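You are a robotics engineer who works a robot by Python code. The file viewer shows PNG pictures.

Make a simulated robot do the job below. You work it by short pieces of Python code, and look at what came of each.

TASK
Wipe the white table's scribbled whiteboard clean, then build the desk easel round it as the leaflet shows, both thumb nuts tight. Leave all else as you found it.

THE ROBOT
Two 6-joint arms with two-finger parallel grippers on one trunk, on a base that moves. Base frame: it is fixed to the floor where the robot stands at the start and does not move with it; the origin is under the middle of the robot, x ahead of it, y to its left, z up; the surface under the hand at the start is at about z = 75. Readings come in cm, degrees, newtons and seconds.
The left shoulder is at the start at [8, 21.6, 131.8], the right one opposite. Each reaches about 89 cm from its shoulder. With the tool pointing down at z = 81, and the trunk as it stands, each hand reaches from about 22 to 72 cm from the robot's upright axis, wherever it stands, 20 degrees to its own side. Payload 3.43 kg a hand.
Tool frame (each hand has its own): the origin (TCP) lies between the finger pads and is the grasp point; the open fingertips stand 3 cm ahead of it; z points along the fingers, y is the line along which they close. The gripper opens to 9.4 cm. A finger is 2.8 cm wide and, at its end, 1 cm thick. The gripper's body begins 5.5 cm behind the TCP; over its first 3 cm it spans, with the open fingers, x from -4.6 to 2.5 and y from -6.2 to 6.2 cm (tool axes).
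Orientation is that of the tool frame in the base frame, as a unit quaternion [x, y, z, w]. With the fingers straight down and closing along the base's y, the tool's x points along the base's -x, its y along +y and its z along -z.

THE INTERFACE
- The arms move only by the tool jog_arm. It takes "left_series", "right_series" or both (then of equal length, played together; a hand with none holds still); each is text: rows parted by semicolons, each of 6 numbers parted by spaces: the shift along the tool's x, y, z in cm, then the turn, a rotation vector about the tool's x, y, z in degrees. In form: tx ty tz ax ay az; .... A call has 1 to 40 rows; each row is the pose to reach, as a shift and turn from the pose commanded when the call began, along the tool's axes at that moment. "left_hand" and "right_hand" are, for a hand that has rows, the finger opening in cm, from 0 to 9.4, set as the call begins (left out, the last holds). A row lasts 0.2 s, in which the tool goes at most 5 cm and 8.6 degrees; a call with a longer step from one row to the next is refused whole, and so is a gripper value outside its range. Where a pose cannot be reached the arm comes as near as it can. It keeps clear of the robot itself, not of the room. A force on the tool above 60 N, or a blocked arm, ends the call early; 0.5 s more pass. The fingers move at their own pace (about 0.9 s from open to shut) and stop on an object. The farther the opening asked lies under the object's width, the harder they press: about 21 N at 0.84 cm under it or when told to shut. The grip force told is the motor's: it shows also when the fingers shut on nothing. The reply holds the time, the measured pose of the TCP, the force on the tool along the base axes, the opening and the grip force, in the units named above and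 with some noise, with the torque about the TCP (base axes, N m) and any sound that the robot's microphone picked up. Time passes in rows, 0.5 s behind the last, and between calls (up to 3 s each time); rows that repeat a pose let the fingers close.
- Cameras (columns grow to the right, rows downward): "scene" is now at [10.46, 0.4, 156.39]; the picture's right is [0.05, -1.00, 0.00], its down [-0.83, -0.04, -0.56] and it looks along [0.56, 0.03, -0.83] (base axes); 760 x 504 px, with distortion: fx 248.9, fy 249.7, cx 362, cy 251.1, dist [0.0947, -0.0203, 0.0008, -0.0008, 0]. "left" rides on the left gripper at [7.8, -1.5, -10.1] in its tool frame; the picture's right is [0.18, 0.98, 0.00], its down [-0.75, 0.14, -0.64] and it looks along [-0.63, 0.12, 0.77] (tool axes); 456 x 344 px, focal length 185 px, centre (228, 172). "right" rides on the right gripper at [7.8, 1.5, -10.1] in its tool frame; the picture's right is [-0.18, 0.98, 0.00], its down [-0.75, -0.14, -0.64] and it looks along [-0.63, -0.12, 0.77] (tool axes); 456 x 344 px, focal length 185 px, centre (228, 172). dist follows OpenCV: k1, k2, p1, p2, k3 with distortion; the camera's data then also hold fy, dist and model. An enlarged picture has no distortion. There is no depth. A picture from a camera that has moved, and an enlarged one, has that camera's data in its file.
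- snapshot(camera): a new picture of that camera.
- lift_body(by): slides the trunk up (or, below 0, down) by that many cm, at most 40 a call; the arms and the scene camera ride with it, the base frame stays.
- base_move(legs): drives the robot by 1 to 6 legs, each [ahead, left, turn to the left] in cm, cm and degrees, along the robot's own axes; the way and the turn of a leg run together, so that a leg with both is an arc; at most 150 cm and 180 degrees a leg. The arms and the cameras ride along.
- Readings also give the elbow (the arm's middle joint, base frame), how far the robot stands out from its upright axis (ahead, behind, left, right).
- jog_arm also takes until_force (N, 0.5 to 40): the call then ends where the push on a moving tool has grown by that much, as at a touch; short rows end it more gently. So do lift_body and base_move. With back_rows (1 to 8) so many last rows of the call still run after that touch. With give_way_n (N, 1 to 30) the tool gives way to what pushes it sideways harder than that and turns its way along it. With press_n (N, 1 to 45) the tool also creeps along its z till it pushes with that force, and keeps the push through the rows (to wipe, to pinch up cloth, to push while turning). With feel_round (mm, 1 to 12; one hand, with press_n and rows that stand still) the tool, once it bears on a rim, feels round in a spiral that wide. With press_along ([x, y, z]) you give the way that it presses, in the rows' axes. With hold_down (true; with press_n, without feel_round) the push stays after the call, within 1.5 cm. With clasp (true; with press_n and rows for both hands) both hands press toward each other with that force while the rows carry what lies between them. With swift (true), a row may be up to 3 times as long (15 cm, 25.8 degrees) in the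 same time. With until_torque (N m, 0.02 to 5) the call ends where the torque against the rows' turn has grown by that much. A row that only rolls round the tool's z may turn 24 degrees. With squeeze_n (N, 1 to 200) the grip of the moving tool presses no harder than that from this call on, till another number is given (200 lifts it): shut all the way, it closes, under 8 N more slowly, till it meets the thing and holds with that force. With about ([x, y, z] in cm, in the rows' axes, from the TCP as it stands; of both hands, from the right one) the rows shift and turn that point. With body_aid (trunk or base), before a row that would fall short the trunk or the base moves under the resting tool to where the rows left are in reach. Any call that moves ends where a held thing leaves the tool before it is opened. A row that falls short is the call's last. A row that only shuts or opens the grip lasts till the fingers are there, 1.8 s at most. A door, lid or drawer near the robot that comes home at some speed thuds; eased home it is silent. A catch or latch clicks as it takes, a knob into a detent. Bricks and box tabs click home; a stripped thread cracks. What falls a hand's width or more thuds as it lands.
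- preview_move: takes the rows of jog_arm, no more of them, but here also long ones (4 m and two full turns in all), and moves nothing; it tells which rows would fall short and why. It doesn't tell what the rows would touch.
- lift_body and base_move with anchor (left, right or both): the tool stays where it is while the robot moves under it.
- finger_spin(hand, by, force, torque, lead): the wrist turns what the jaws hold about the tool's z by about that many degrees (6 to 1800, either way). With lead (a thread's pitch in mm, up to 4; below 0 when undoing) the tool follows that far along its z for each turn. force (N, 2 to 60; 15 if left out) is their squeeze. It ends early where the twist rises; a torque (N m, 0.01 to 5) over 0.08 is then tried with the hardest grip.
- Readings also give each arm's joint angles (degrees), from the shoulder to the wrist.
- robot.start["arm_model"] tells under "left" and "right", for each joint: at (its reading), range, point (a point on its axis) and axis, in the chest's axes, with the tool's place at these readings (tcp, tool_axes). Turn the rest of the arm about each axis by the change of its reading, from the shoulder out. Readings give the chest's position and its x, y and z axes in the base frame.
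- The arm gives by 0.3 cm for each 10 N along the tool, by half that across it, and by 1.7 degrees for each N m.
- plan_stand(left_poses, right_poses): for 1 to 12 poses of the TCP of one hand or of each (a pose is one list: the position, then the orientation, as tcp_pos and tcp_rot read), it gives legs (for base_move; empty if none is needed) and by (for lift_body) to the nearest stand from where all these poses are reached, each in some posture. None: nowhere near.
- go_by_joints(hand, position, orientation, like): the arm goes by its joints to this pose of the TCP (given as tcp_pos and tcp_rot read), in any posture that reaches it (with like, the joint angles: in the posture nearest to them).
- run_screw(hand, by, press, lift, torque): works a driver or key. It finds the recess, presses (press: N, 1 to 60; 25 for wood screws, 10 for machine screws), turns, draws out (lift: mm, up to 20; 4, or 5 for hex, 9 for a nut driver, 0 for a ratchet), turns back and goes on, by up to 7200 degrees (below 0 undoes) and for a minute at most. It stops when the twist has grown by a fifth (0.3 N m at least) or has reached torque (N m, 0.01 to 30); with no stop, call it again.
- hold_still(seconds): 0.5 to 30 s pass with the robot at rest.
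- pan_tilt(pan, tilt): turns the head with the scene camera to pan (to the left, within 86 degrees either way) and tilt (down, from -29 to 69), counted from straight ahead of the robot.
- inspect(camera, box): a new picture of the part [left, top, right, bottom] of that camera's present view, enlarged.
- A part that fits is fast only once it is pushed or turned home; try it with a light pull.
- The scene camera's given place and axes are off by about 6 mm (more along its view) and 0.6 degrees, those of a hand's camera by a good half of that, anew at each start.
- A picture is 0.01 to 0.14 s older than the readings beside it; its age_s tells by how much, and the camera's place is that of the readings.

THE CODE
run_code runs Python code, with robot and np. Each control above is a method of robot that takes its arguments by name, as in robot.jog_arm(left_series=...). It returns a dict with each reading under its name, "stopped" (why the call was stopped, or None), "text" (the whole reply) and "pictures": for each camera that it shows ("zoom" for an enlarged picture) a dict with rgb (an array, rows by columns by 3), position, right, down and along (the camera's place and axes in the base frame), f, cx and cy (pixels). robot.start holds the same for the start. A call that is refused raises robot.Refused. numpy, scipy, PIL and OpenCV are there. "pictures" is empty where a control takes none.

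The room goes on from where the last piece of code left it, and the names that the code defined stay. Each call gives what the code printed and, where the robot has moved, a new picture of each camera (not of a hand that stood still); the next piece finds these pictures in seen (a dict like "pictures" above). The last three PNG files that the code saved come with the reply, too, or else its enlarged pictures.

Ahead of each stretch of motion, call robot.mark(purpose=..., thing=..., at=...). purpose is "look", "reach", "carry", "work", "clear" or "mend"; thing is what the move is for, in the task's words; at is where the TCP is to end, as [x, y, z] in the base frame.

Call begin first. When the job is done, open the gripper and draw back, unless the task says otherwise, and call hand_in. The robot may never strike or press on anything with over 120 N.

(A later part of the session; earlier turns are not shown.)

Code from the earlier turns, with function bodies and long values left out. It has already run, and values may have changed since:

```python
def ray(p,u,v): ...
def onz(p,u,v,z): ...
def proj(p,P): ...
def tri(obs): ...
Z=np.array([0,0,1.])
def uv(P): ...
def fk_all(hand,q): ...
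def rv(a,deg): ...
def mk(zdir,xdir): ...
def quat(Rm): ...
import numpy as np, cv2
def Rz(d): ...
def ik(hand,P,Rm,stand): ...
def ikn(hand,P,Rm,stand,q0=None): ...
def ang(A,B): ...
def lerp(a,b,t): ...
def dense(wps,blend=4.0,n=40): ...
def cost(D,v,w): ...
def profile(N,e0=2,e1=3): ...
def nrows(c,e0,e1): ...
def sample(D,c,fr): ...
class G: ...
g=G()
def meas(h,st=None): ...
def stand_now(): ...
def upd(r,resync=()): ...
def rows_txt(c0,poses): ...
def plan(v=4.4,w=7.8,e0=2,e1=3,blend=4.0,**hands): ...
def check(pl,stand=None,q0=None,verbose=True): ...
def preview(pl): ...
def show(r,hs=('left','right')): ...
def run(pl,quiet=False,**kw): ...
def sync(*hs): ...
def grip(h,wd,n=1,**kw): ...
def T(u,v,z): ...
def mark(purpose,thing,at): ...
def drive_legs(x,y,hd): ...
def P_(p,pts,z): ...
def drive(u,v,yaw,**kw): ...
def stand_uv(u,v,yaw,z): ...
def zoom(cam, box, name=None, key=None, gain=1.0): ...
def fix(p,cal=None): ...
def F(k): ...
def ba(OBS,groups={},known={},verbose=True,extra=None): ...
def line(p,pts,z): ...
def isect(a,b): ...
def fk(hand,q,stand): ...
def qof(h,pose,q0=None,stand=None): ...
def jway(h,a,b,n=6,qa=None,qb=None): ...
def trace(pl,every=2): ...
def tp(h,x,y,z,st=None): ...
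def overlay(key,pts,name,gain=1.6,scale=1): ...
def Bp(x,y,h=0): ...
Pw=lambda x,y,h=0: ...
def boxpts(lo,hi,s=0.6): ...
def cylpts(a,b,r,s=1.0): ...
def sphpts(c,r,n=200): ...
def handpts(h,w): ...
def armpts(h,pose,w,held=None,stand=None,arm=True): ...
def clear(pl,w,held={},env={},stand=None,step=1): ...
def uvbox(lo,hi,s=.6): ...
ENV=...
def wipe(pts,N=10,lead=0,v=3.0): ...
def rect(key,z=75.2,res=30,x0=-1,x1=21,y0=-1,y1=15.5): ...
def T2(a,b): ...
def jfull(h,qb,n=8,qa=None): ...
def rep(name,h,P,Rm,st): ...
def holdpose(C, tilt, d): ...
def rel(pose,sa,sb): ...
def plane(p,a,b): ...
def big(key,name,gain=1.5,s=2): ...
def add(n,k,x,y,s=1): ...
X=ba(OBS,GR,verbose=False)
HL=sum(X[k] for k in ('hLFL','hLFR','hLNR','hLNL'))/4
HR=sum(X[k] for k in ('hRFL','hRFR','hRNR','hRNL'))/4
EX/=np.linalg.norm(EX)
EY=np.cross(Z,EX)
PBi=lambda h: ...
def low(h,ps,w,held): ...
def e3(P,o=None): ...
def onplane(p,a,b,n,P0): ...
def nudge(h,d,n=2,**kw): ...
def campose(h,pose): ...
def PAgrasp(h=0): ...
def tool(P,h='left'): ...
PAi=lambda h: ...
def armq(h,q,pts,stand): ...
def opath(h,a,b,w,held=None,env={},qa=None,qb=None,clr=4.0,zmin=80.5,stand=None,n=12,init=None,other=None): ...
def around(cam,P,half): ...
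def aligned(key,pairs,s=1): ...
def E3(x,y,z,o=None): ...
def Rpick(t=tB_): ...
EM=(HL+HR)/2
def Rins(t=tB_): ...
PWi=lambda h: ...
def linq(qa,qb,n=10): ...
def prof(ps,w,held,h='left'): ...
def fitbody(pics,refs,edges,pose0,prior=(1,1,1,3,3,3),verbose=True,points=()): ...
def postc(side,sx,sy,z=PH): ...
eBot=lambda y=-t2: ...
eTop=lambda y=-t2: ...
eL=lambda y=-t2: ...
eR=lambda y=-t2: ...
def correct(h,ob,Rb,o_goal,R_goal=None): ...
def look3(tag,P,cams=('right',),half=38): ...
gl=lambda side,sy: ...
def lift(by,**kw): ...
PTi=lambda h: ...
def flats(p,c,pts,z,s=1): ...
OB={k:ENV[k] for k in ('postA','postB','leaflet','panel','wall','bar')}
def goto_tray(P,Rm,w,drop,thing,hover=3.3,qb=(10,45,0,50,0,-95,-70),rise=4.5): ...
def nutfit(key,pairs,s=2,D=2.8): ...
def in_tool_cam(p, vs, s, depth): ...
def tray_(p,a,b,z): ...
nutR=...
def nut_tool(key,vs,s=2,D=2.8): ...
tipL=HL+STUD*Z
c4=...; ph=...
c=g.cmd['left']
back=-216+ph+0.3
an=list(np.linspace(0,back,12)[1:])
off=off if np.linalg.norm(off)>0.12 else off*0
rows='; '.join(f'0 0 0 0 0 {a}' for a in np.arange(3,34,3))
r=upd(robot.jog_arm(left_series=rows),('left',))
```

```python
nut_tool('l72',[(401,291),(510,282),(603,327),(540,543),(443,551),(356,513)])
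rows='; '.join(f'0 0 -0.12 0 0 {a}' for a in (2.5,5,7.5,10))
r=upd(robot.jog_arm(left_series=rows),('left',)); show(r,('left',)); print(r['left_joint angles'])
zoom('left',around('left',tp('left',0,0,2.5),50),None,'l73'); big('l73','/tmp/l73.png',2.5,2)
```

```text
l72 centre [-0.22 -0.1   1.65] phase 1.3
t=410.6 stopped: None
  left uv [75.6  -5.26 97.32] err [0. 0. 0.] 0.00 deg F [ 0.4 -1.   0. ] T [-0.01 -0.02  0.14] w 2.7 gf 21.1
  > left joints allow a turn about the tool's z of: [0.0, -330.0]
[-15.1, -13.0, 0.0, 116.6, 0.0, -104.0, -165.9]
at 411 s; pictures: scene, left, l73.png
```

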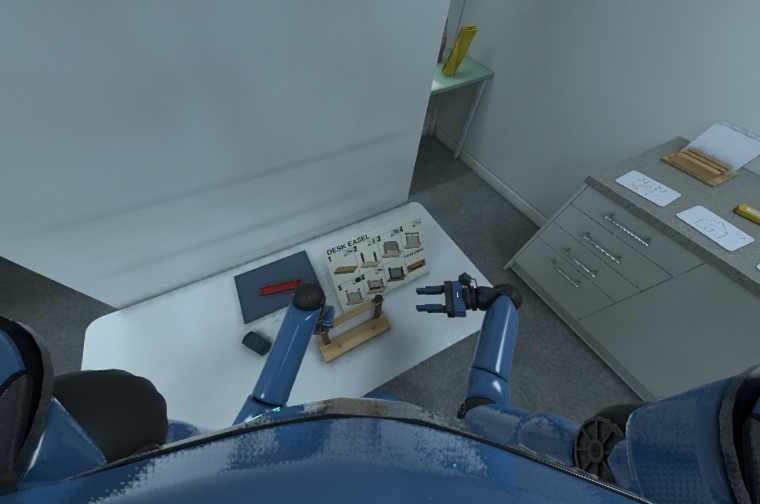

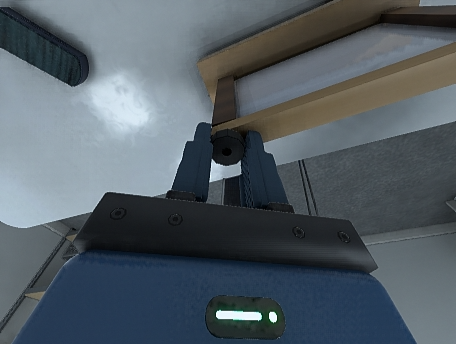

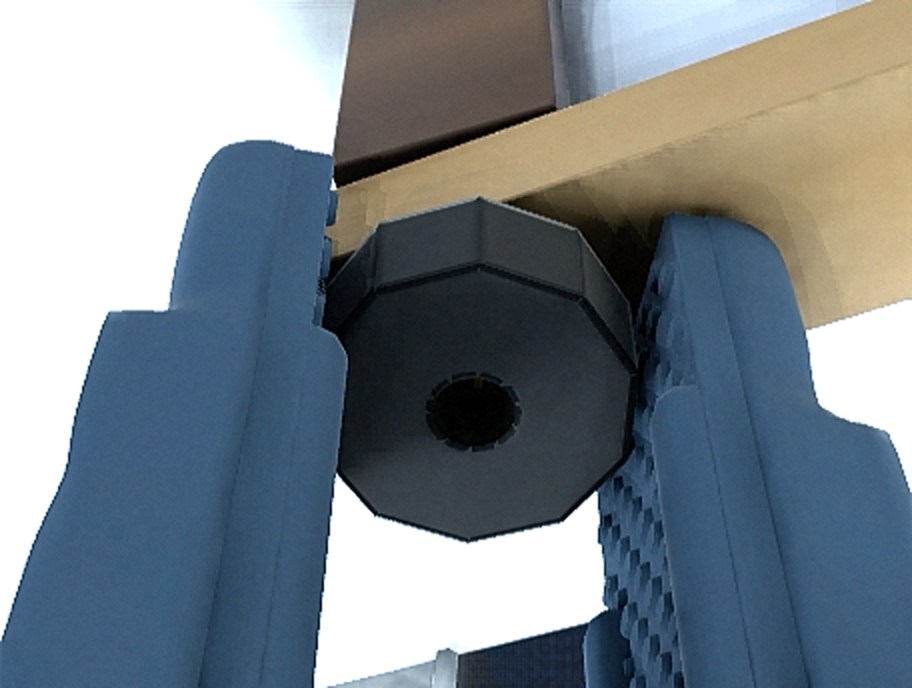

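```python
nut_tool('l73',[(375,290),(480,266),(582,298),(563,520),(468,541),(376,514)])
def nut_world(key,vs,z=95.6):
    p=F(key); Q=np.array([e3(onz(p,a/2,b/2,z)) for a,b in vs]); c0=Q.mean(0)
    an=np.arctan2(Q[:,1]-c0[1],Q[:,0]-c0[0]); ph=np.degrees(np.angle(np.exp(1j*an*10).mean()))/10
    print(key,'phase against the easel',round(ph,1)); return ph
nut_world('l71',[(441,279),(551,294),(388,538),(486,552)]) ; nut_world('l72',[(401,291),(510,282),(603,327),(540,543),(443,551),(356,513)]); nut_world('l73',[(375,290),(480,266),(582,298),(563,520),(468,541),(376,514)])
mark('work','thumb nut on the left stud',g.cmd['left'][0])
r=upd(robot.finger_spin(hand='left',by=90,lead=1.0,force=21,torque=0.35),('left',)); show(r,('left',))
print({k:r[k] for k in r if k in ('stopped','fingers rolled','strokes','left_joint angles')})
zoom('left',around('left',tp('left',0,0,2.5),50),None,'l74'); big('l74','/tmp/l74.png',2.2,2)
zoom('right',around('right',EM+8*Z,90),None,'r74'); big('r74','/tmp/r74.png',1.3,2)
```

```text
l73 centre [-0.21 -0.11  1.69] phase -8.2
l71 phase against the easel 10.3
l72 phase against the easel -4.5
l73 phase against the easel -5.1
t=428.2 stopped: None
  left uv [75.62 -5.23 97.3 ] err [0. 0. 0.] 0.00 deg F [0.1 0.1 0.4] T [0.01 0.02 0.02] w 4.13 gf 0.2
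  > fingers rolled: 90.0
  > strokes: 2
{'stopped': None, 'left_joint angles': [-15.0, -13.1, 0.0, 116.6, 0.0, -103.8, -135.5], 'fingers rolled': 90.0, 'strokes': 2}
at 428 s; pictures: scene, left, l74.png, r74.png
```

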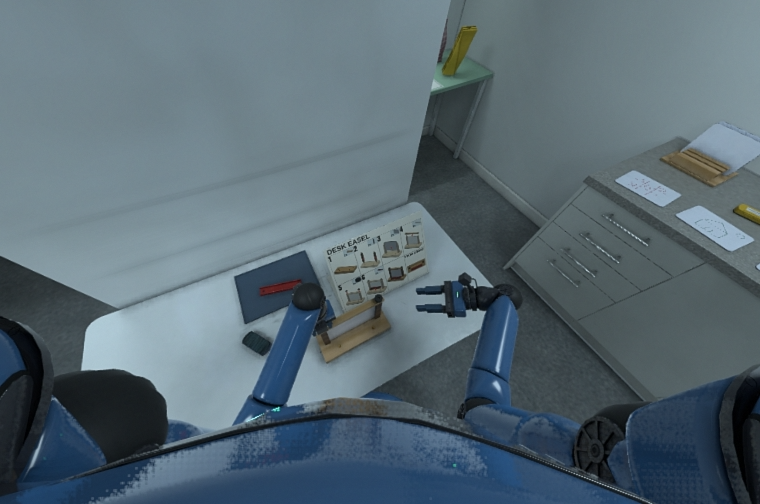

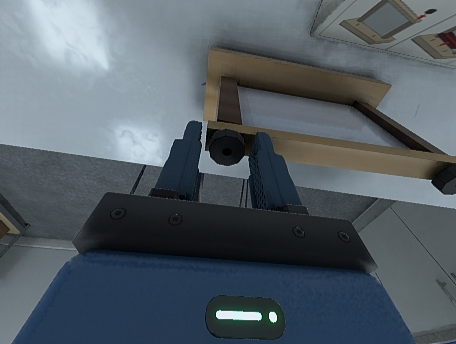

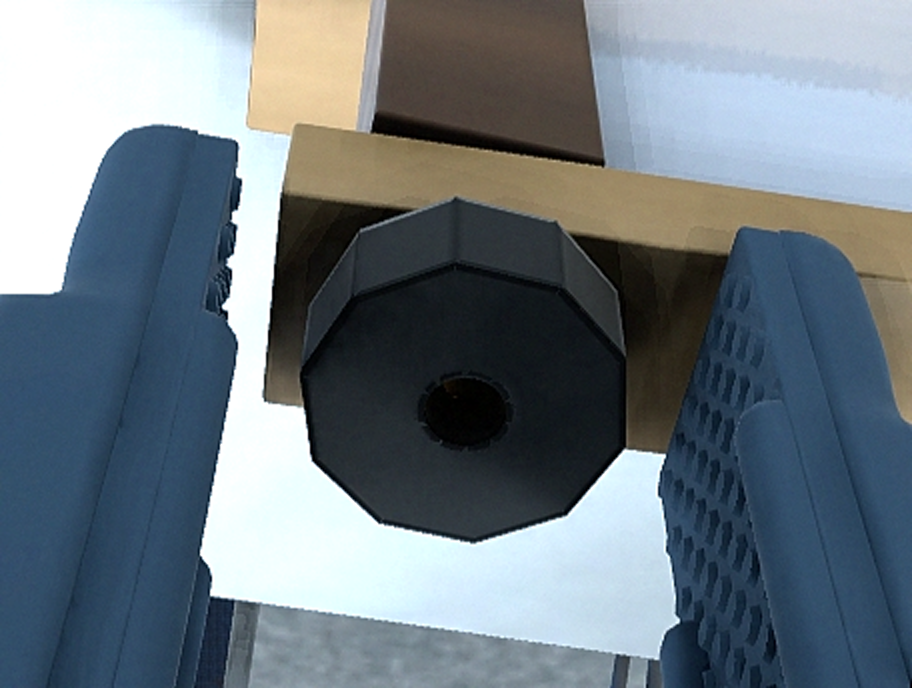

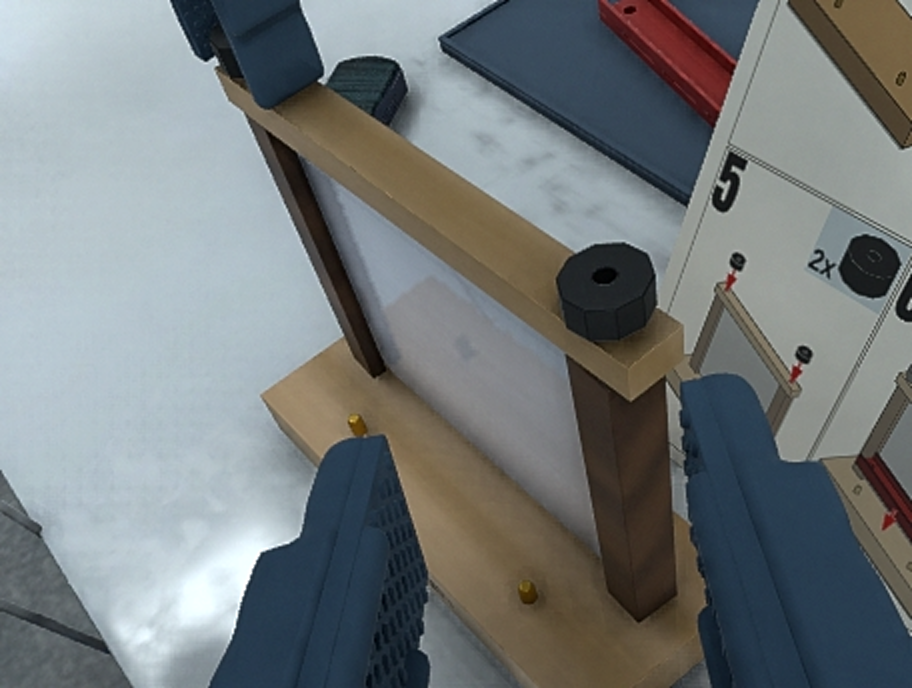

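```python
vs=[(354,293),(457,265),(560,288),(626,362),(626,447),(567,514),(473,542),(380,522),(313,459),(302,373)]
nut_world('l74',vs); nut_tool('l74',vs)
nut_world('l70',[(370,279),(477,266),(576,299),(622,382),(605,467),(534,522),(437,538),(347,505),(293,434),(299,345)])
print(r['text'][-250:])
zoom('left',around('left',tp('left',0,0,1.7),15),None,'l75'); big('l75','/tmp/l75.png',4,2)
zoom('right',around('right',HR+16.2*Z,25),None,'r75'); big('r75','/tmp/r75.png',2,2)
```

```text
l74 phase against the easel -5.5
l74 centre [-0.11 -0.11  1.55] phase -13.2
l70 phase against the easel 6.1
ding: [38.21, -8.83, -41.1]
stands out: [46.4, 37.1, 37.7, 42.1]
chest position: [37.79, -8.8, 150.01]
chest axes: [[0.7523, -0.6588, -0.0001], [0.6588, 0.7523, 0.0], [0.0001, -0.0001, 1.0]]
head pan, tilt: [3.0, 55.9]
fingers rolled: 90.0
strokes: 2
at 428 s; pictures: l75.png, r75.png
```

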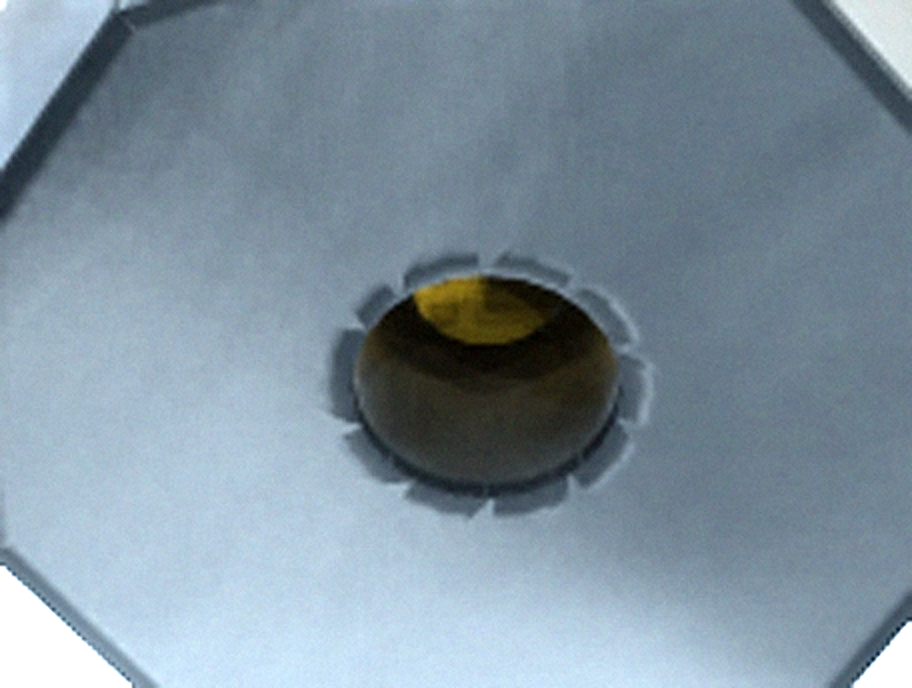

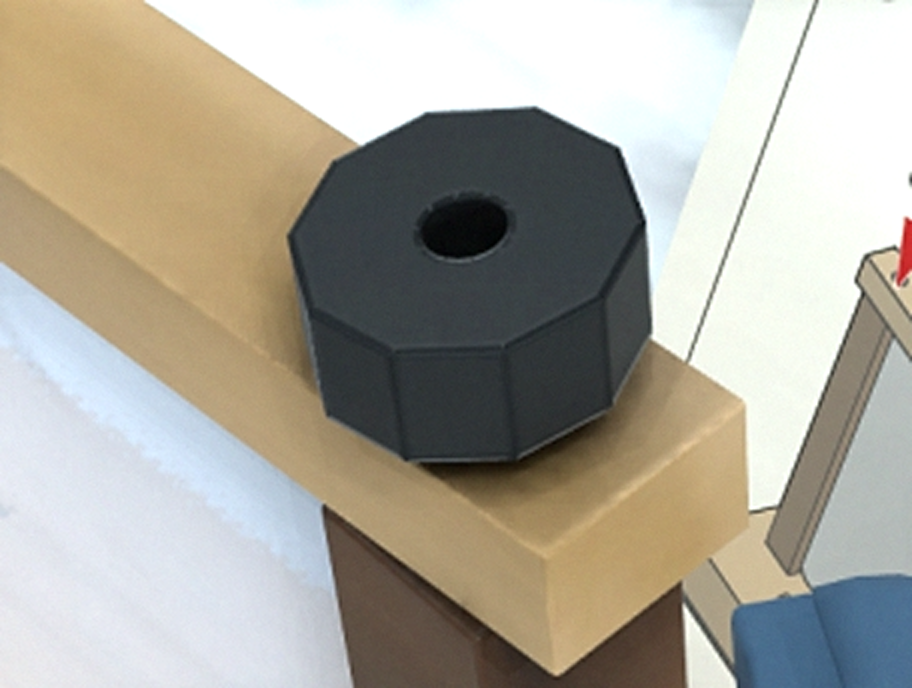

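```python
big('l67','/tmp/l67.png',1.8,2)
zoom('scene',around('scene',(X['ledL']+X['ledR'])/2,32),None,'s76'); big('s76','/tmp/s76.png',1.8,1)
zoom('right',[290,110,456,235],None,'r76'); big('r76','/tmp/r76.png',1.5,3)
```

```text
at 428 s; pictures: l67.png, s76.png, r76.png
```

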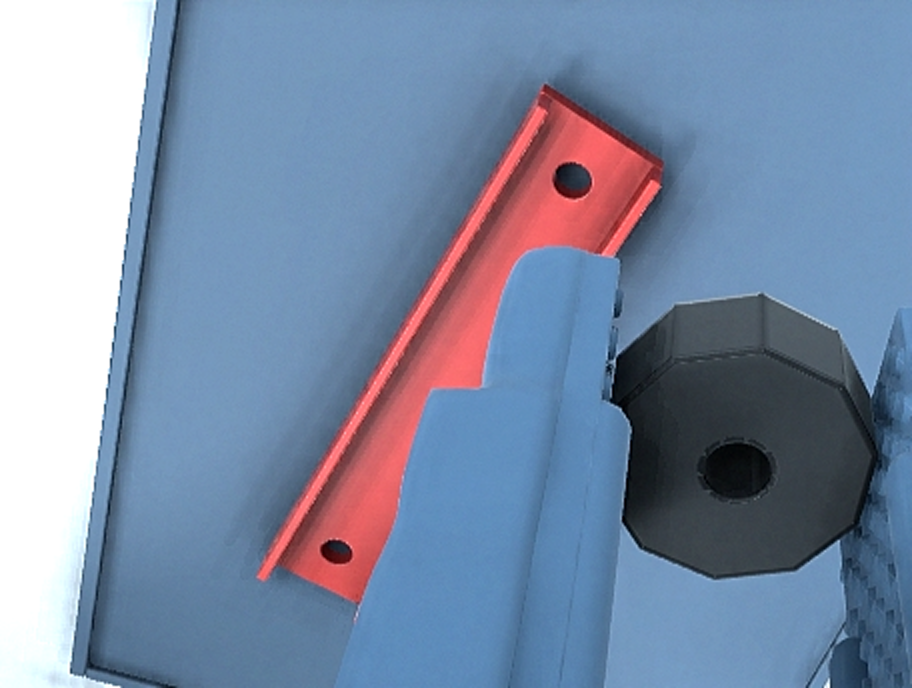

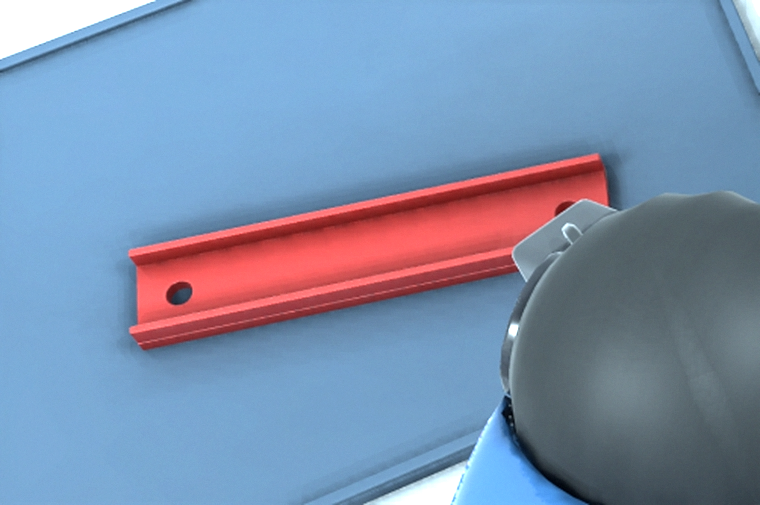

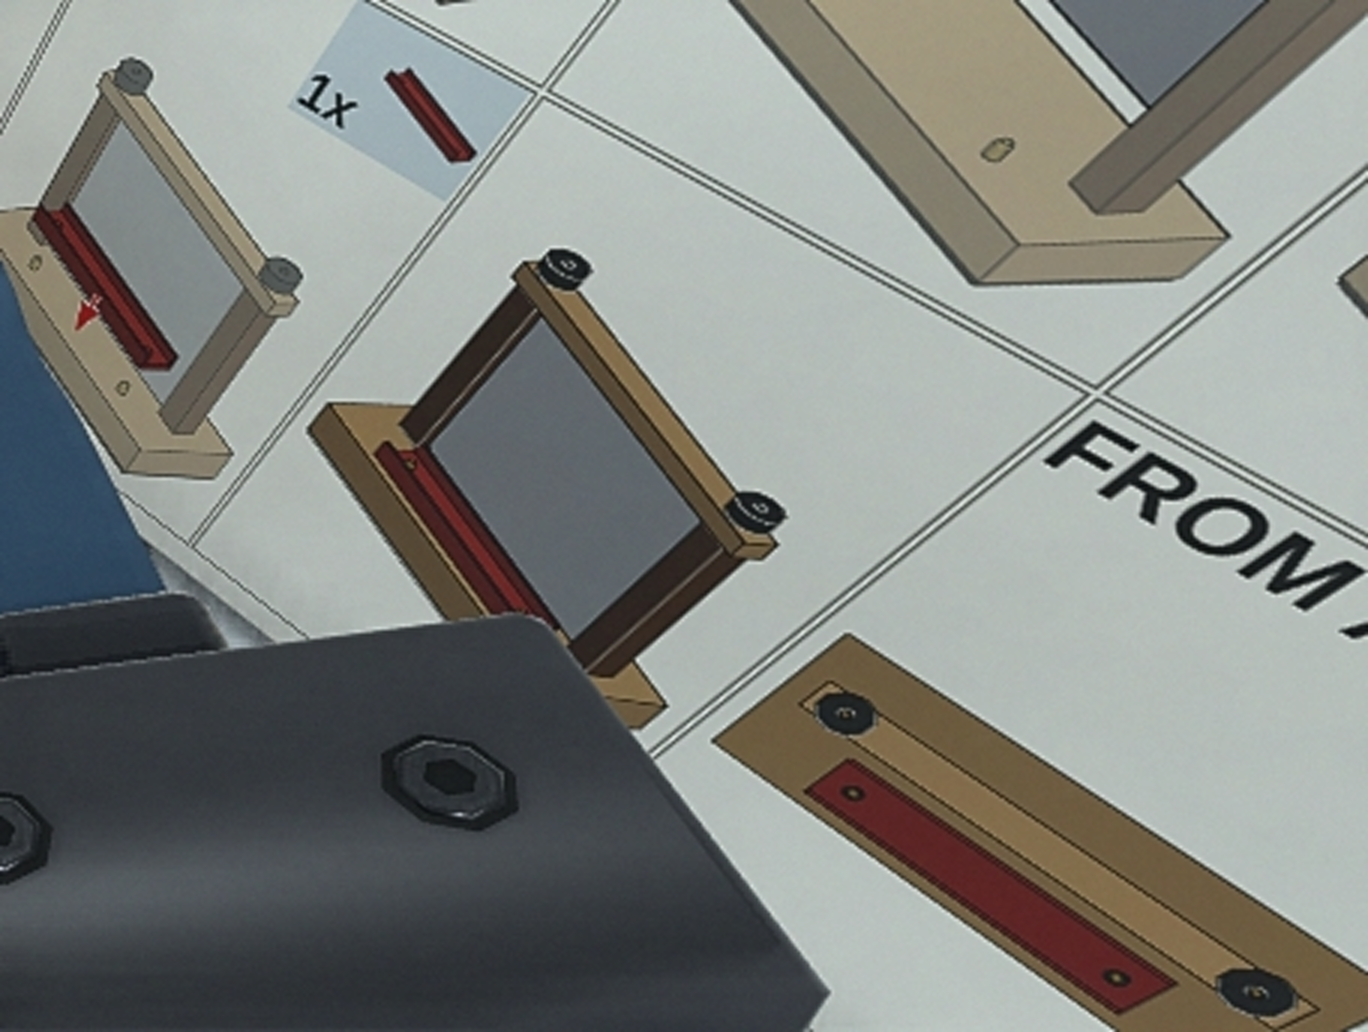

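```python
hp=handpts('left',3.2)
for z0 in np.unique(hp[:,2].round(1)): 
    m=hp[:,2].round(1)==z0; print(z0,hp[m,0].min().round(1),hp[m,0].max().round(1),hp[m,1].min().round(1),hp[m,1].max().round(1))
a,b=F('s76'),F('l67')
for nm,p1,p2 in (('near top L out',(130,335),(537,106)),('near top L in',(129,329),(546,110)),('far top L in',(130,255),(651,180)),('far top L out',(129,250),(661,186)),('near bottom L',(141,349),(546,84)),('hole L',(179,292),(573,180))):
    P,res=tri([(a,*p1),(b,p2[0]/2,p2[1]/2)]); print(nm,uv(P),res)
zoom('scene',around('scene',tp('right',0,0,-8),60),None,'s77'); big('s77','/tmp/s77.png',1.8,2)
zoom('right',around('right',tp('left',0,0,-6),90),None,'r77'); big('r77','/tmp/r77.png',1.3,2)
print(meas('right')[1].round(2))
```

```text
-25.1 0.1 0.1 0.4 0.4
-25.0 -0.9 0.3 -0.7 0.4
-24.9 -0.6 1.1 -1.2 0.4
-24.8 -1.7 1.4 -0.9 1.5
-24.7 0.2 1.1 -1.9 1.5
-24.6 -1.5 2.1 0.0 1.4
-24.5 -1.6 0.2 -1.5 2.3
-24.4 -2.4 1.5 -1.9 0.4
-24.3 -0.7 2.1 -2.5 1.4
-24.2 -2.6 2.6 -1.1 2.4
-24.1 0.9 1.2 -2.8 2.6
-24.0 -2.6 2.9 0.7 1.5
-23.9 -1.8 -0.4 -2.5 3.1
-23.8 -3.2 2.4 -2.0 -0.1
-23.7 -2.2 2.3 -3.3 2.6
-23.6 -2.8 3.4 -2.0 -0.4
-23.5 0.8 1.8 -3.0 3.4
-23.4 -3.4 3.3 1.1 1.5
-23.3 -1.4 -1.3 -3.4 3.4
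-23.2 -3.6 3.3 -1.7 -1.0
-23.1 -3.0 2.0 -3.7 3.2
-23.0 -2.6 3.8 -2.9 0.3
-22.9 0.0 2.7 -2.9 3.9
-22.8 -4.0 3.2 0.4 2.4
-22.7 -2.2 -0.7 -4.0 3.4
-22.6 -3.6 3.9 -1.9 -1.1
-22.5 -3.8 1.6 -3.8 3.9
-22.4 -2.1 4.0 -3.6 1.2
-22.3 -0.9 3.5 -2.4 4.1
-22.2 -4.2 2.8 -0.5 3.3
-22.1 -3.0 0.2 -4.3 3.1
-22.0 -3.3 4.3 -2.8 -0.2
-21.9 -4.3 2.5 -3.6 4.3
-21.8 -1.4 3.8 -4.2 2.2
-21.7 -1.9 4.1 -1.7 4.0
-21.6 -4.2 2.1 -1.5 4.0
-21.5 -3.8 1.1 -4.3 2.4
-21.4 -2.8 4.4 -3.6 4.5
-21.3 -4.5 3.3 -3.1 0.0
-21.2 -0.4 3.4 -4.5 3.0
-21.1 -2.8 4.5 -0.8 3.6
-21.0 -3.9 1.2 -2.4 4.4
-20.9 -4.3 2.1 -4.1 1.6
-20.8 -2.0 4.3 -4.1 4.4
-20.7 -4.5 4.0 -2.3 -1.0
-20.6 0.6 2.7 -4.6 3.7
-20.5 -3.5 4.6 0.2 3.0
-20.4 -3.3 0.2 -3.2 4.6
-20.3 -4.6 2.9 -3.5 0.6
-20.2 -2.3 3.8 -4.5 4.0
-20.1 -4.2 4.4 -1.9 -1.4
-20.0 1.5 1.8 -4.3 4.2
-19.9 -4.0 4.4 1.1 2.1
-19.8 -2.5 -0.7 -3.8 4.5
-19.7 -4.5 3.6 -2.8 -0.3
-19.6 -3.0 3.1 -4.5 3.4
-19.5 -3.6 4.5 -2.7 -0.4
-19.4 0.8 2.4 -3.8 4.4
-19.3 -4.3 4.0 1.2 2.0
-19.2 -1.6 -1.6 -4.1 4.1
-19.1 -4.2 4.0 -1.9 3.8
-19.0 -3.5 0.9 -4.3 2.5
-18.9 -2.8 4.3 -3.3 0.5
-18.8 -0.1 3.0 -3.1 4.3
-18.7 -4.2 3.3 0.2 2.7
-18.6 -2.4 -0.6 -4.2 3.5
-18.5 -3.6 4.1 -2.0 3.9
-18.4 -3.7 1.7 -3.7 1.6
-18.3 -1.9 3.8 -3.5 1.3
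-18.2 -1.0 3.3 -2.2 3.9
-18.1 -3.9 2.4 -0.6 3.1
-18.0 -2.8 0.3 -3.9 2.7
-17.9 -2.8 3.8 -2.5 3.7
-17.8 -3.6 2.2 -3.0 0.7
-17.7 -1.0 3.1 -3.5 1.9
-17.6 -1.6 3.3 -1.3 3.2
-17.5 -3.3 1.5 -1.3 3.1
-17.4 -2.9 1.0 -3.3 1.7
-17.3 -1.9 3.3 -2.7 3.2
-17.2 -3.2 2.4 -2.1 -0.1
-17.1 -0.2 2.2 -3.1 2.2
-17.0 -3.6 3.6 -3.6 3.6
-16.9 -2.4 0.7 -1.6 2.8
-16.8 -2.6 2.4 -2.4 1.1
-16.7 -1.0 -0.8 -2.4 2.4
-16.6 -2.3 2.2 -1.2 -0.6
-16.5 0.3 1.3 -2.2 1.9
-16.4 -1.7 2.0 0.1 1.3
-16.3 -1.4 0.0 -1.4 1.9
-16.2 -1.6 1.2 -1.3 0.9
-16.1 -0.6 -0.3 -1.3 1.0
-16.0 -3.6 3.6 -3.6 3.6
-15.9 0.2 0.2 0.4 0.4
-15.3 3.4 3.4 -0.5 -0.5
-15.1 3.1 3.1 -1.1 -1.1
-15.0 -3.6 3.6 -3.6 3.6
-14.9 4.3 4.3 -0.7 -0.7
-14.7 4.1 4.1 -1.3 -1.3
-14.6 2.8 4.3 -1.4 -0.1
-14.5 5.3 5.3 -0.9 -0.9
-14.4 3.2 3.2 0.4 0.4
-14.3 5.0 5.0 -1.5 -1.5
-14.2 3.8 5.3 -1.6 -0.3
-14.1 6.2 6.2 -1.1 -1.1
-14.0 -3.6 4.1 -3.6 3.6
-13.9 2.9 6.0 -1.7 0.1
-13.8 6.2 6.2 -0.5 -0.5
-13.7 2.6 7.2 -1.8 -0.5
-13.6 3.6 9.0 -1.7 -0.0
-13.5 6.9 8.7 -2.1 -1.0
-13.4 3.8 9.3 -2.4 -0.1
-13.3 3.6 9.6 -2.9 -0.7
-13.2 6.0 10.0 -2.1 -0.2
-13.1 4.5 9.3 -2.3 -0.3
-13.0 -3.6 10.3 -3.6 3.6
-12.9 6.6 8.4 -3.1 0.0
-12.8 4.5 10.1 -2.8 -0.4
-12.7 5.5 10.0 -3.6 -0.3
-12.6 5.7 10.7 -2.3 -0.3
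-12.5 7.1 9.1 -2.9 0.3
-12.4 5.5 9.8 -3.5 -1.1
-12.3 6.4 10.6 -3.7 -0.6
-12.2 6.7 10.7 -2.6 0.3
-12.1 6.6 9.8 -2.6 0.2
-12.0 -4.6 9.2 -5.5 5.5
-11.9 7.2 11.0 -3.4 -0.8
-11.8 6.4 10.3 -3.4 0.6
-11.7 8.4 10.5 -4.0 -0.2
-11.6 7.4 11.0 -2.2 0.3
-11.5 6.6 9.5 -2.9 0.6
-11.4 6.5 9.7 -3.9 -0.8
-11.3 7.6 11.0 -3.8 -0.9
-11.2 8.1 10.7 -3.0 0.6
-11.1 -4.6 10.2 -5.5 5.5
-11.0 7.0 8.9 -4.1 -0.1
-10.9 6.9 11.1 -3.3 -1.7
-10.8 8.9 10.1 -3.6 0.7
-10.7 6.4 10.7 -1.3 -0.5
-10.6 7.7 10.9 -3.9 0.4
-10.5 6.6 9.7 -2.5 0.4
-10.4 6.8 9.3 -3.9 -0.5
-10.3 7.4 10.9 -3.5 -1.3
-10.2 -4.6 10.3 -5.5 5.5
-10.1 6.6 10.2 -1.8 -0.2
-10.0 7.4 8.6 -3.8 -0.1
-9.9 7.0 10.7 -2.8 -2.0
-9.8 9.2 9.6 -3.4 0.2
-9.7 6.9 10.4 -1.1 -0.9
-9.6 8.0 8.1 -3.4 -0.0
-9.5 7.1 10.2 -2.5 -2.1
-9.4 -4.6 9.6 -5.5 5.5
-9.3 7.7 10.2 -2.7 -1.6
-9.2 8.7 9.5 -2.6 -0.4
-9.1 7.5 9.6 -1.6 -1.1
-9.0 8.2 8.5 -2.7 -0.9
-8.9 8.2 9.4 -2.0 -1.9
-8.8 8.8 8.8 -1.4 -1.4
-8.5 -4.6 2.8 -6.2 6.2
-7.5 -4.6 2.5 -6.2 6.2
-6.5 -4.6 2.5 -6.2 6.2
-5.5 -4.6 2.5 -6.2 6.2
-4.9 -1.4 1.4 -3.1 3.1
-4.3 -1.4 1.4 -3.1 3.1
-3.8 -1.4 1.4 -3.1 3.1
-3.2 -1.4 1.4 -3.1 3.1
-2.6 -1.4 1.4 -3.1 3.1
-2.0 -1.4 1.4 -3.1 3.1
-1.5 -1.4 1.4 -3.1 3.1
-0.9 -1.4 1.4 -3.1 3.1
-0.3 -1.4 1.4 -3.1 3.1
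0.1 -1.4 1.4 -2.6 2.6
0.4 -1.4 1.4 -2.6 2.6
0.8 -1.4 1.4 -2.6 2.6
1.2 -1.4 1.4 -2.6 2.6
1.5 -1.4 1.4 -2.6 2.6
1.9 -1.4 1.4 -2.6 2.6
2.3 -1.4 1.4 -2.6 2.6
2.6 -1.4 1.4 -2.6 2.6
3.0 -1.4 1.4 -2.6 2.6
near top L out [105.72  12.5   77.35] [0.03, 0.03]
near top L in [105.94  12.48  77.37] [0.01, 0.01]
far top L in [108.78  11.76  77.36] [0.02, 0.02]
far top L out [109.03  11.73  77.35] [0.01, 0.01]
near bottom L [105.77  12.55  76.03] [0.0, 0.0]
hole L [107.06  10.7   76.5 ] [0.02, 0.02]
[[ 0.26  0.7   0.66]
 [ 0.26 -0.71  0.65]
 [ 0.93 -0.   -0.37]]
at 428 s; pictures: s77.png, r77.png
```

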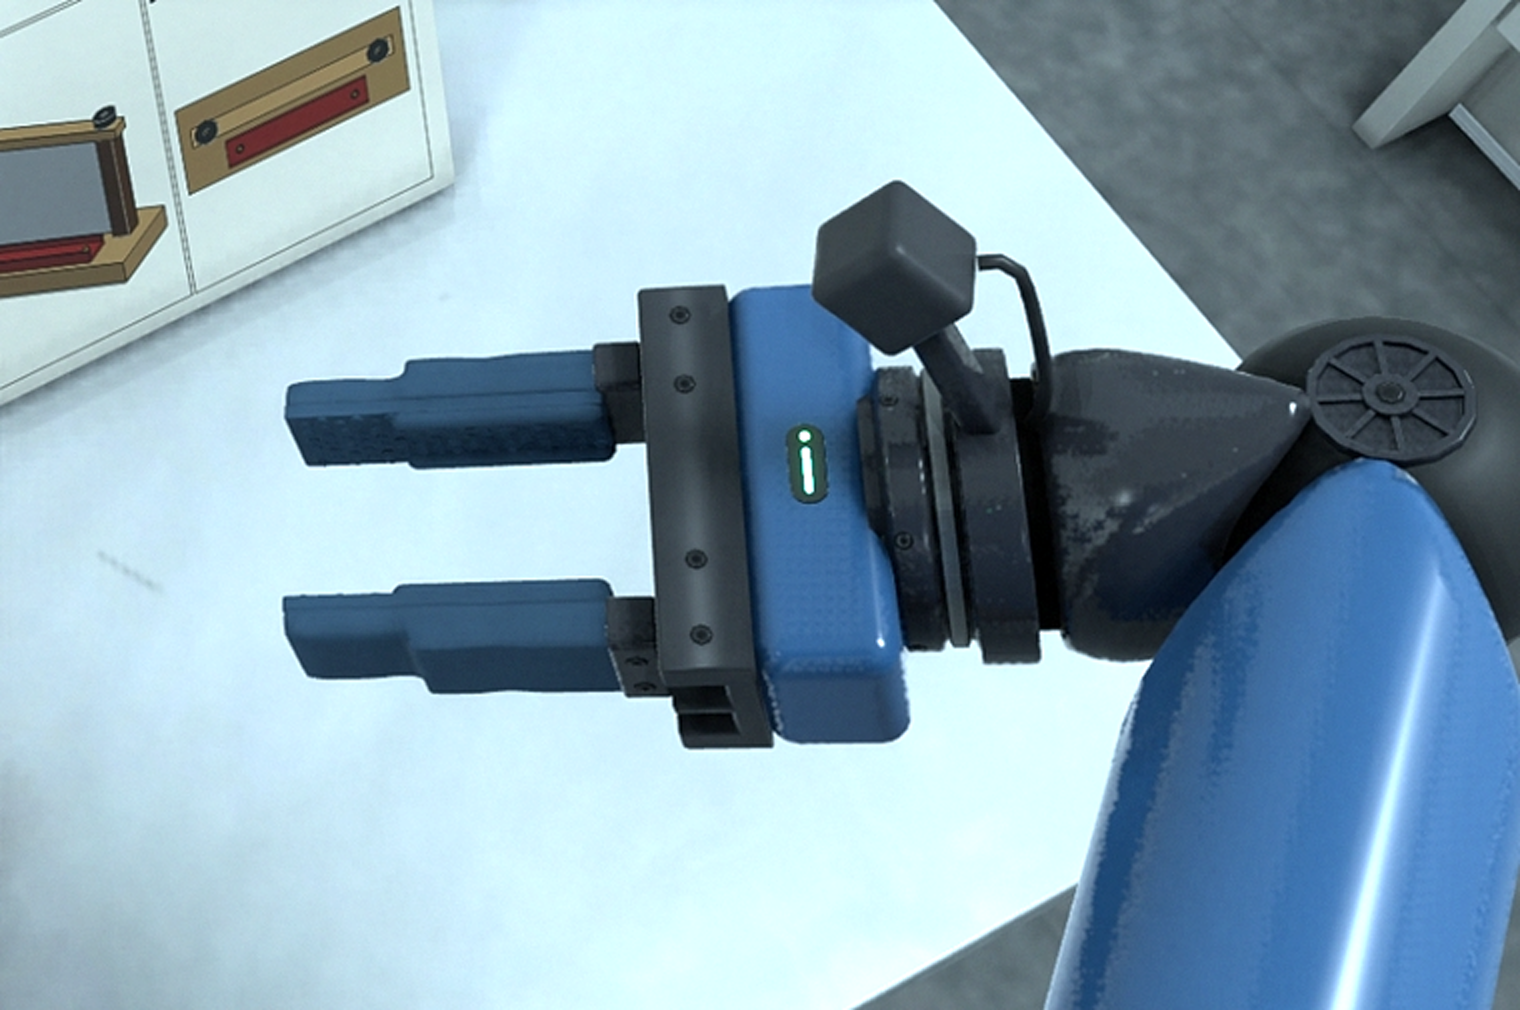

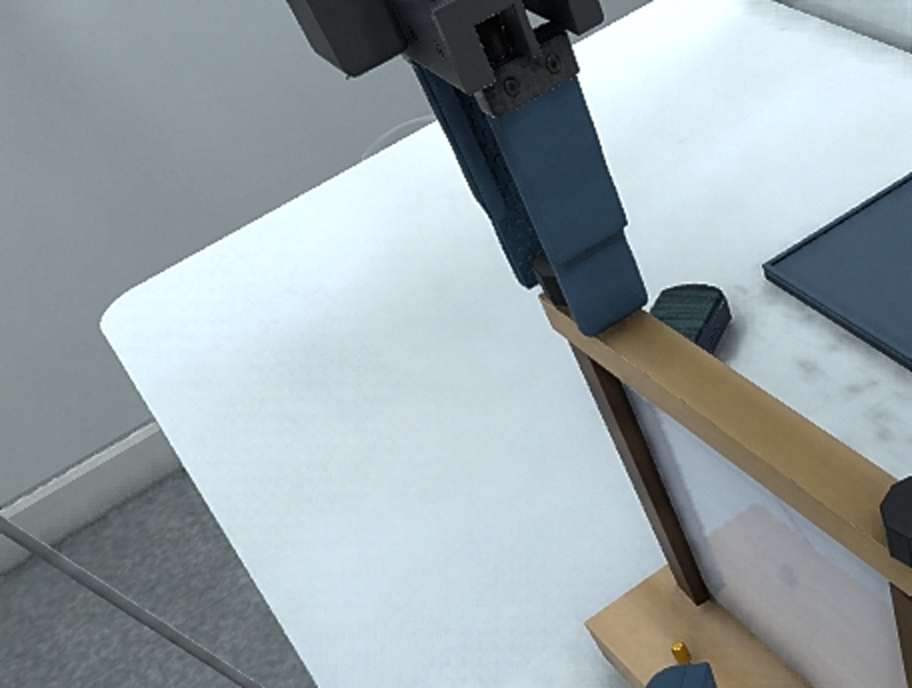

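```python
p=F('s77'); Pm,Rm=meas('right')
def onx(a,b,x): return Rm.T@(onplane(p,a/2,b/2,Rm[:,0],Pm+x*Rm[:,0])-Pm)
for nm,a,b,x in (('tip far in',287,415,1.4),('tip far out',288,385,1.4),('tip near in',284,598,1.4),('tip near out',287,628,1.4),('rail far front',640,290,2.0),('rail near front',660,672,2.0),('rail far back',724,286,2.0),('rail near back',755,668,2.0),('blue far',745,290,2.3),('blue near',790,672,2.3),('blue near back',885,672,2.3),('blue far back',812,287,2.3),('ring far',990,350,1.5),('ring near',1010,662,-1.5),('wrist far',1085,351,1.5),('wrist near',1110,660,-1.5),('finger far out',592,352,1.4),('finger near out',608,640,1.4),('step',405,361,1.4)):
    print(nm,onx(a,b,x))
print(Rm.T@(p['position']-Pm))
```

```text
tip far in [1.4  2.22 2.87]
tip far out [1.4  3.03 2.86]
tip near in [ 1.4  -2.51  2.9 ]
tip near out [ 1.4  -3.26  2.83]
rail far front [ 2.    4.71 -5.56]
rail near front [ 2.   -4.75 -5.5 ]
rail far back [ 2.    4.68 -7.45]
rail near back [ 2.   -4.71 -7.48]
blue far [ 2.3   4.38 -7.92]
blue near [ 2.3  -4.93 -8.21]
blue near back [  2.3   -4.97 -10.12]
blue far back [ 2.3   4.35 -9.38]
ring far [  1.5    2.91 -12.98]
ring near [ -1.5   -3.27 -12.62]
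wrist far [  1.5    2.76 -14.92]
wrist near [ -1.5   -3.26 -14.65]
finger far out [ 1.4   3.47 -4.33]
finger near out [ 1.4  -3.74 -4.37]
step [1.4  3.5  0.03]
[ 71.86 -32.95 -12.03]
at 428 s; pictures: none, as the robot has not moved
```

```python
p=F('s66'); print('pin dia',47/2/p['f']*((E3(3.45,-3.61,0.5)-p['position'])@p['along']))
p=F('l67'); print('hole dia',39/2/p['f']*((X['ledL']-p['position'])@p['along']))
ax=X['ledL']-X['ledR']; ax[2]=0; ax/=np.linalg.norm(ax); Rl=mk(-Z,ax); cen=(X['ledL']+X['ledR'])/2
print(uv(cen),uv(T(0,0,0)+Rl[:,1])-uv(T(0,0,0)))
Pl=cen-1.575*Rl[:,1]; Pl[2]=79.3
sn=stand_now()
for drop in (0,8,12,15,18,21):
    rep(f'tray {drop}','left',Pl,Rl,sn[:3]+(sn[3]-drop,)); rep(f'  hover','left',Pl+3.3*Z,Rl,sn[:3]+(sn[3]-drop,))
th=np.radians(6.5); Re=mk(-Z*np.cos(th)+EY*np.sin(th),-EX); PM=E3((3.45+17.33)/2,-3.61,0)
Pe=PM+0.2*Z-Re@np.array([0,1.575,3.6])
print(uv(Pe))
for drop in (0,8,12,15,18,21):
    rep(f'easel {drop}','left',Pe,Re,sn[:3]+(sn[3]-drop,))
```

```text
pin dia 0.8269650000270867
hole dia 0.9664333899190876
[105.67   3.88  76.22] [ 0.97 -0.23  0.  ]
tray 0 out of reach
  hover [(array([ 19.,  32.,   0.,  30.,  -0., -62., -92.]), 17, 'elb', array([ 78.,   9., 121.]))]
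tray 8 [(array([ 19.,  25.,   0.,  52.,  -0., -77., -92.]), 38, 'elb', array([ 75.,  10., 111.]))]
  hover [(array([ 19.,  23.,   0.,  61.,  -0., -84., -92.]), 31, 'elb', array([ 74.,  10., 110.]))]
tray 12 [(array([ 19.,  23.,   0.,  63.,  -0., -86., -92.]), 29, 'elb', array([ 73.,  10., 106.]))]
  hover [(array([ 19.,  22.,   0.,  70.,  -0., -92., -92.]), 23, 'elb', array([ 73.,  10., 106.]))]
tray 15 [(array([ 19.,  22.,   0.,  70.,  -0., -91., -92.]), 24, 'elb', array([ 73.,  10., 103.]))]
  hover [(array([ 19.,  21.,   0.,  76.,  -0., -97., -92.]), 18, 'elb', array([ 73.,  10., 103.]))]
tray 18 [(array([ 19.,  21.,   0.,  75.,  -0., -97., -92.]), 18, 'elb', array([ 73.,  10., 100.]))]
  hover [(array([  19.,   22.,    0.,   81.,   -0., -103.,  -92.]), 12, 'elb', array([ 73.,  10., 100.]))]
tray 21 [(array([  19.,   22.,    0.,   80.,   -0., -102.,  -92.]), 13, 'elb', array([73., 10., 97.]))]
  hover [(array([  19.,   22.,    0.,   85.,   -0., -108.,  -92.]), 7, 'elb', array([73., 10., 97.]))]
[ 69.99 -15.82  81.87]
easel 0 [(array([-39.,  -3.,   0.,  79.,  -6., -74., -18.]), 41, 'elb', array([ 57.,  12., 114.])), (array([-39.,  -3.,   0.,  79., 174.,  74., 162.]), -10, 'elb', array([ 57.,  12., 114.]))]
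easel 8 [(array([-39.,  -6.,   0.,  97.,  -6., -88., -20.]), 27, 'elb', array([ 56.,  14., 106.])), (array([-39.,  -6.,   0.,  97., 174.,  88., 160.]), -10, 'elb', array([ 56.,  14., 106.]))]
easel 12 [(array([-39.,  -6.,   0., 104.,  -6., -96., -21.]), 19, 'elb', array([ 56.,  14., 102.])), (array([-39.,  -6.,   0., 104., 174.,  96., 159.]), -10, 'elb', array([ 56.,  14., 102.]))]
easel 15 [(array([ -39.,   -6.,    0.,  109.,   -6., -101.,  -21.]), 14, 'elb', array([56., 14., 99.])), (array([-39.,  -6.,   0., 109., 174., 101., 159.]), -10, 'elb', array([56., 14., 99.]))]
easel 18 [(array([ -39.,   -5.,    0.,  114.,   -6., -106.,  -22.]), 9, 'elb', array([57., 13., 96.])), (array([-39.,  -5.,   0., 114., 174., 106., 158.]), -10, 'elb', array([57., 13., 96.]))]
easel 21 [(array([ -39.,   -4.,    0.,  118.,   -7., -112.,  -23.]), 3, 'elb', array([57., 13., 93.])), (array([-39.,  -4.,   0., 118., 173., 112., 157.]), -9, 'elb', array([57., 13., 93.]))]
at 428 s; pictures: none, as the robot has not moved
```

```python
_hp0=globals().get('_hp0',handpts)
def handpts(h,w):
    P=_hp0(h,w).copy(); m=(P[:,2]<=-5.4)&(P[:,2]>=-12.1)&(P[:,0]<=2.9)
    lim=max(4.85,w/2+1.5); P[m,1]=np.clip(P[m,1],-lim,lim); return P
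nutL=nutR-HR+HL; ENV['nutL']=nutL; OB['nutL']=nutL
sn=stand_now()
rep('tray 4','left',Pl,Rl,sn[:3]+(sn[3]-4.5,))
sync('left')
pl=goto_tray(Pl,Rl,4.1,4.5,'ledge',hover=3.3,qb=(19,28,0,45,0,-75,-92),rise=3.6)
```

```text
tray 4 [(array([ 19.,  29.,   0.,  37.,  -0., -67., -92.]), 25, 'elb', array([ 77.,  10., 116.]))]
opath cost 90 [  5.  -2.  14.   1. -10.  -3.   1.   1.   2.   1.  -1.   0.]
left 14 rows; margin 4.2 at row 2; jump 10.0; elbow z min 113.6; end q [ 19.  25.   0.  51.   0. -76. -92.]
left (76,-5,99) (79,-5,102) (85,-4,102) (91,-2,99) (96,0,94) (100,2,89) (104,4,87)
clearance {'left z': (84.1, 13), 'left leaflet': (8.84, 7), 'left tray': (6.3, 13), 'left postB': (1.65, 0), 'left panel': (3.11, 0), 'left bar': (1.61, 0), 'left nutL': (0.56, 0)}
every row is in reach
clearance {'left z': (82.61, 0)}
clearance {'left z': (81.13, 0)}
clearance {'left z': (79.6, 0)}
clearance {'left z': (76.3, 0)}
grasp [(array([ 19.,  29.,   0.,  37.,  -0., -67., -92.]), 25, 'elb', array([ 77.,  10., 116.]))]
at 428 s; pictures: scene
```

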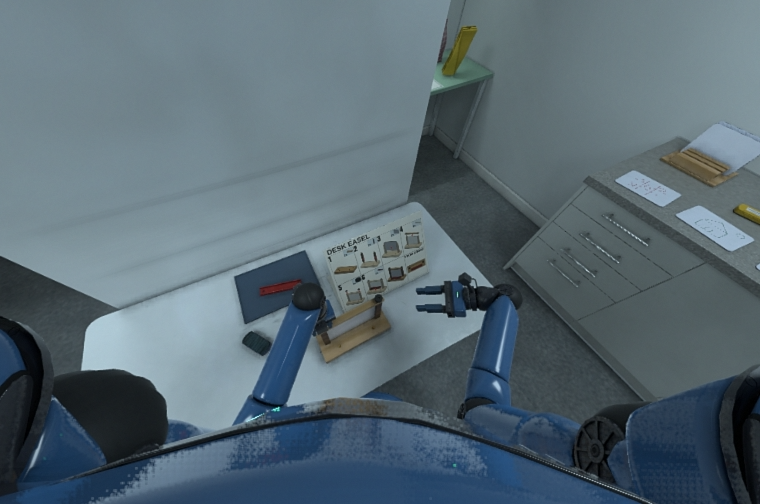

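```python
mark('reach','red ledge',Pl+3.3*Z)
r=run(pl)
if r['stopped']: raise RuntimeError
lift(-4.5)
zoom('left',[120,0,360,181],None,'l78'); big('l78','/tmp/l78.png',1.6,3)
zoom('scene',around('scene',cen,32),None,'s78'); big('s78','/tmp/s78.png',1.6,1)
```

```text
t=431.4 stopped: None
  left uv [104.08   4.04  86.91] err [-0.09 -0.18 -0.19] 0.31 deg F [ 0.9  0.8 -0.5] T [0. 0. 0.] w 4.13 gf 0.1
  > left joints allow a turn about the tool's z of: [80.0, -260.0]
t=432.6 stopped: None
  left uv [104.01   4.1   82.6 ] err [0. 0. 0.] 0.00 deg F [-0.5 -1.2  0.1] T [-0.02  0.   -0.01] w 4.13 gf 0.1
  right uv [ 66.48 -37.    98.28] err [0. 0. 0.] 0.00 deg F [ 0.7 -0.4  0.2] T [-0.02 -0.01 -0.01] w 4.45 gf 0.1
(37.66, -8.67, np.float64(-41.209102196609756), 145.7)
at 433 s; pictures: scene, right, left, l78.png, s78.png
```

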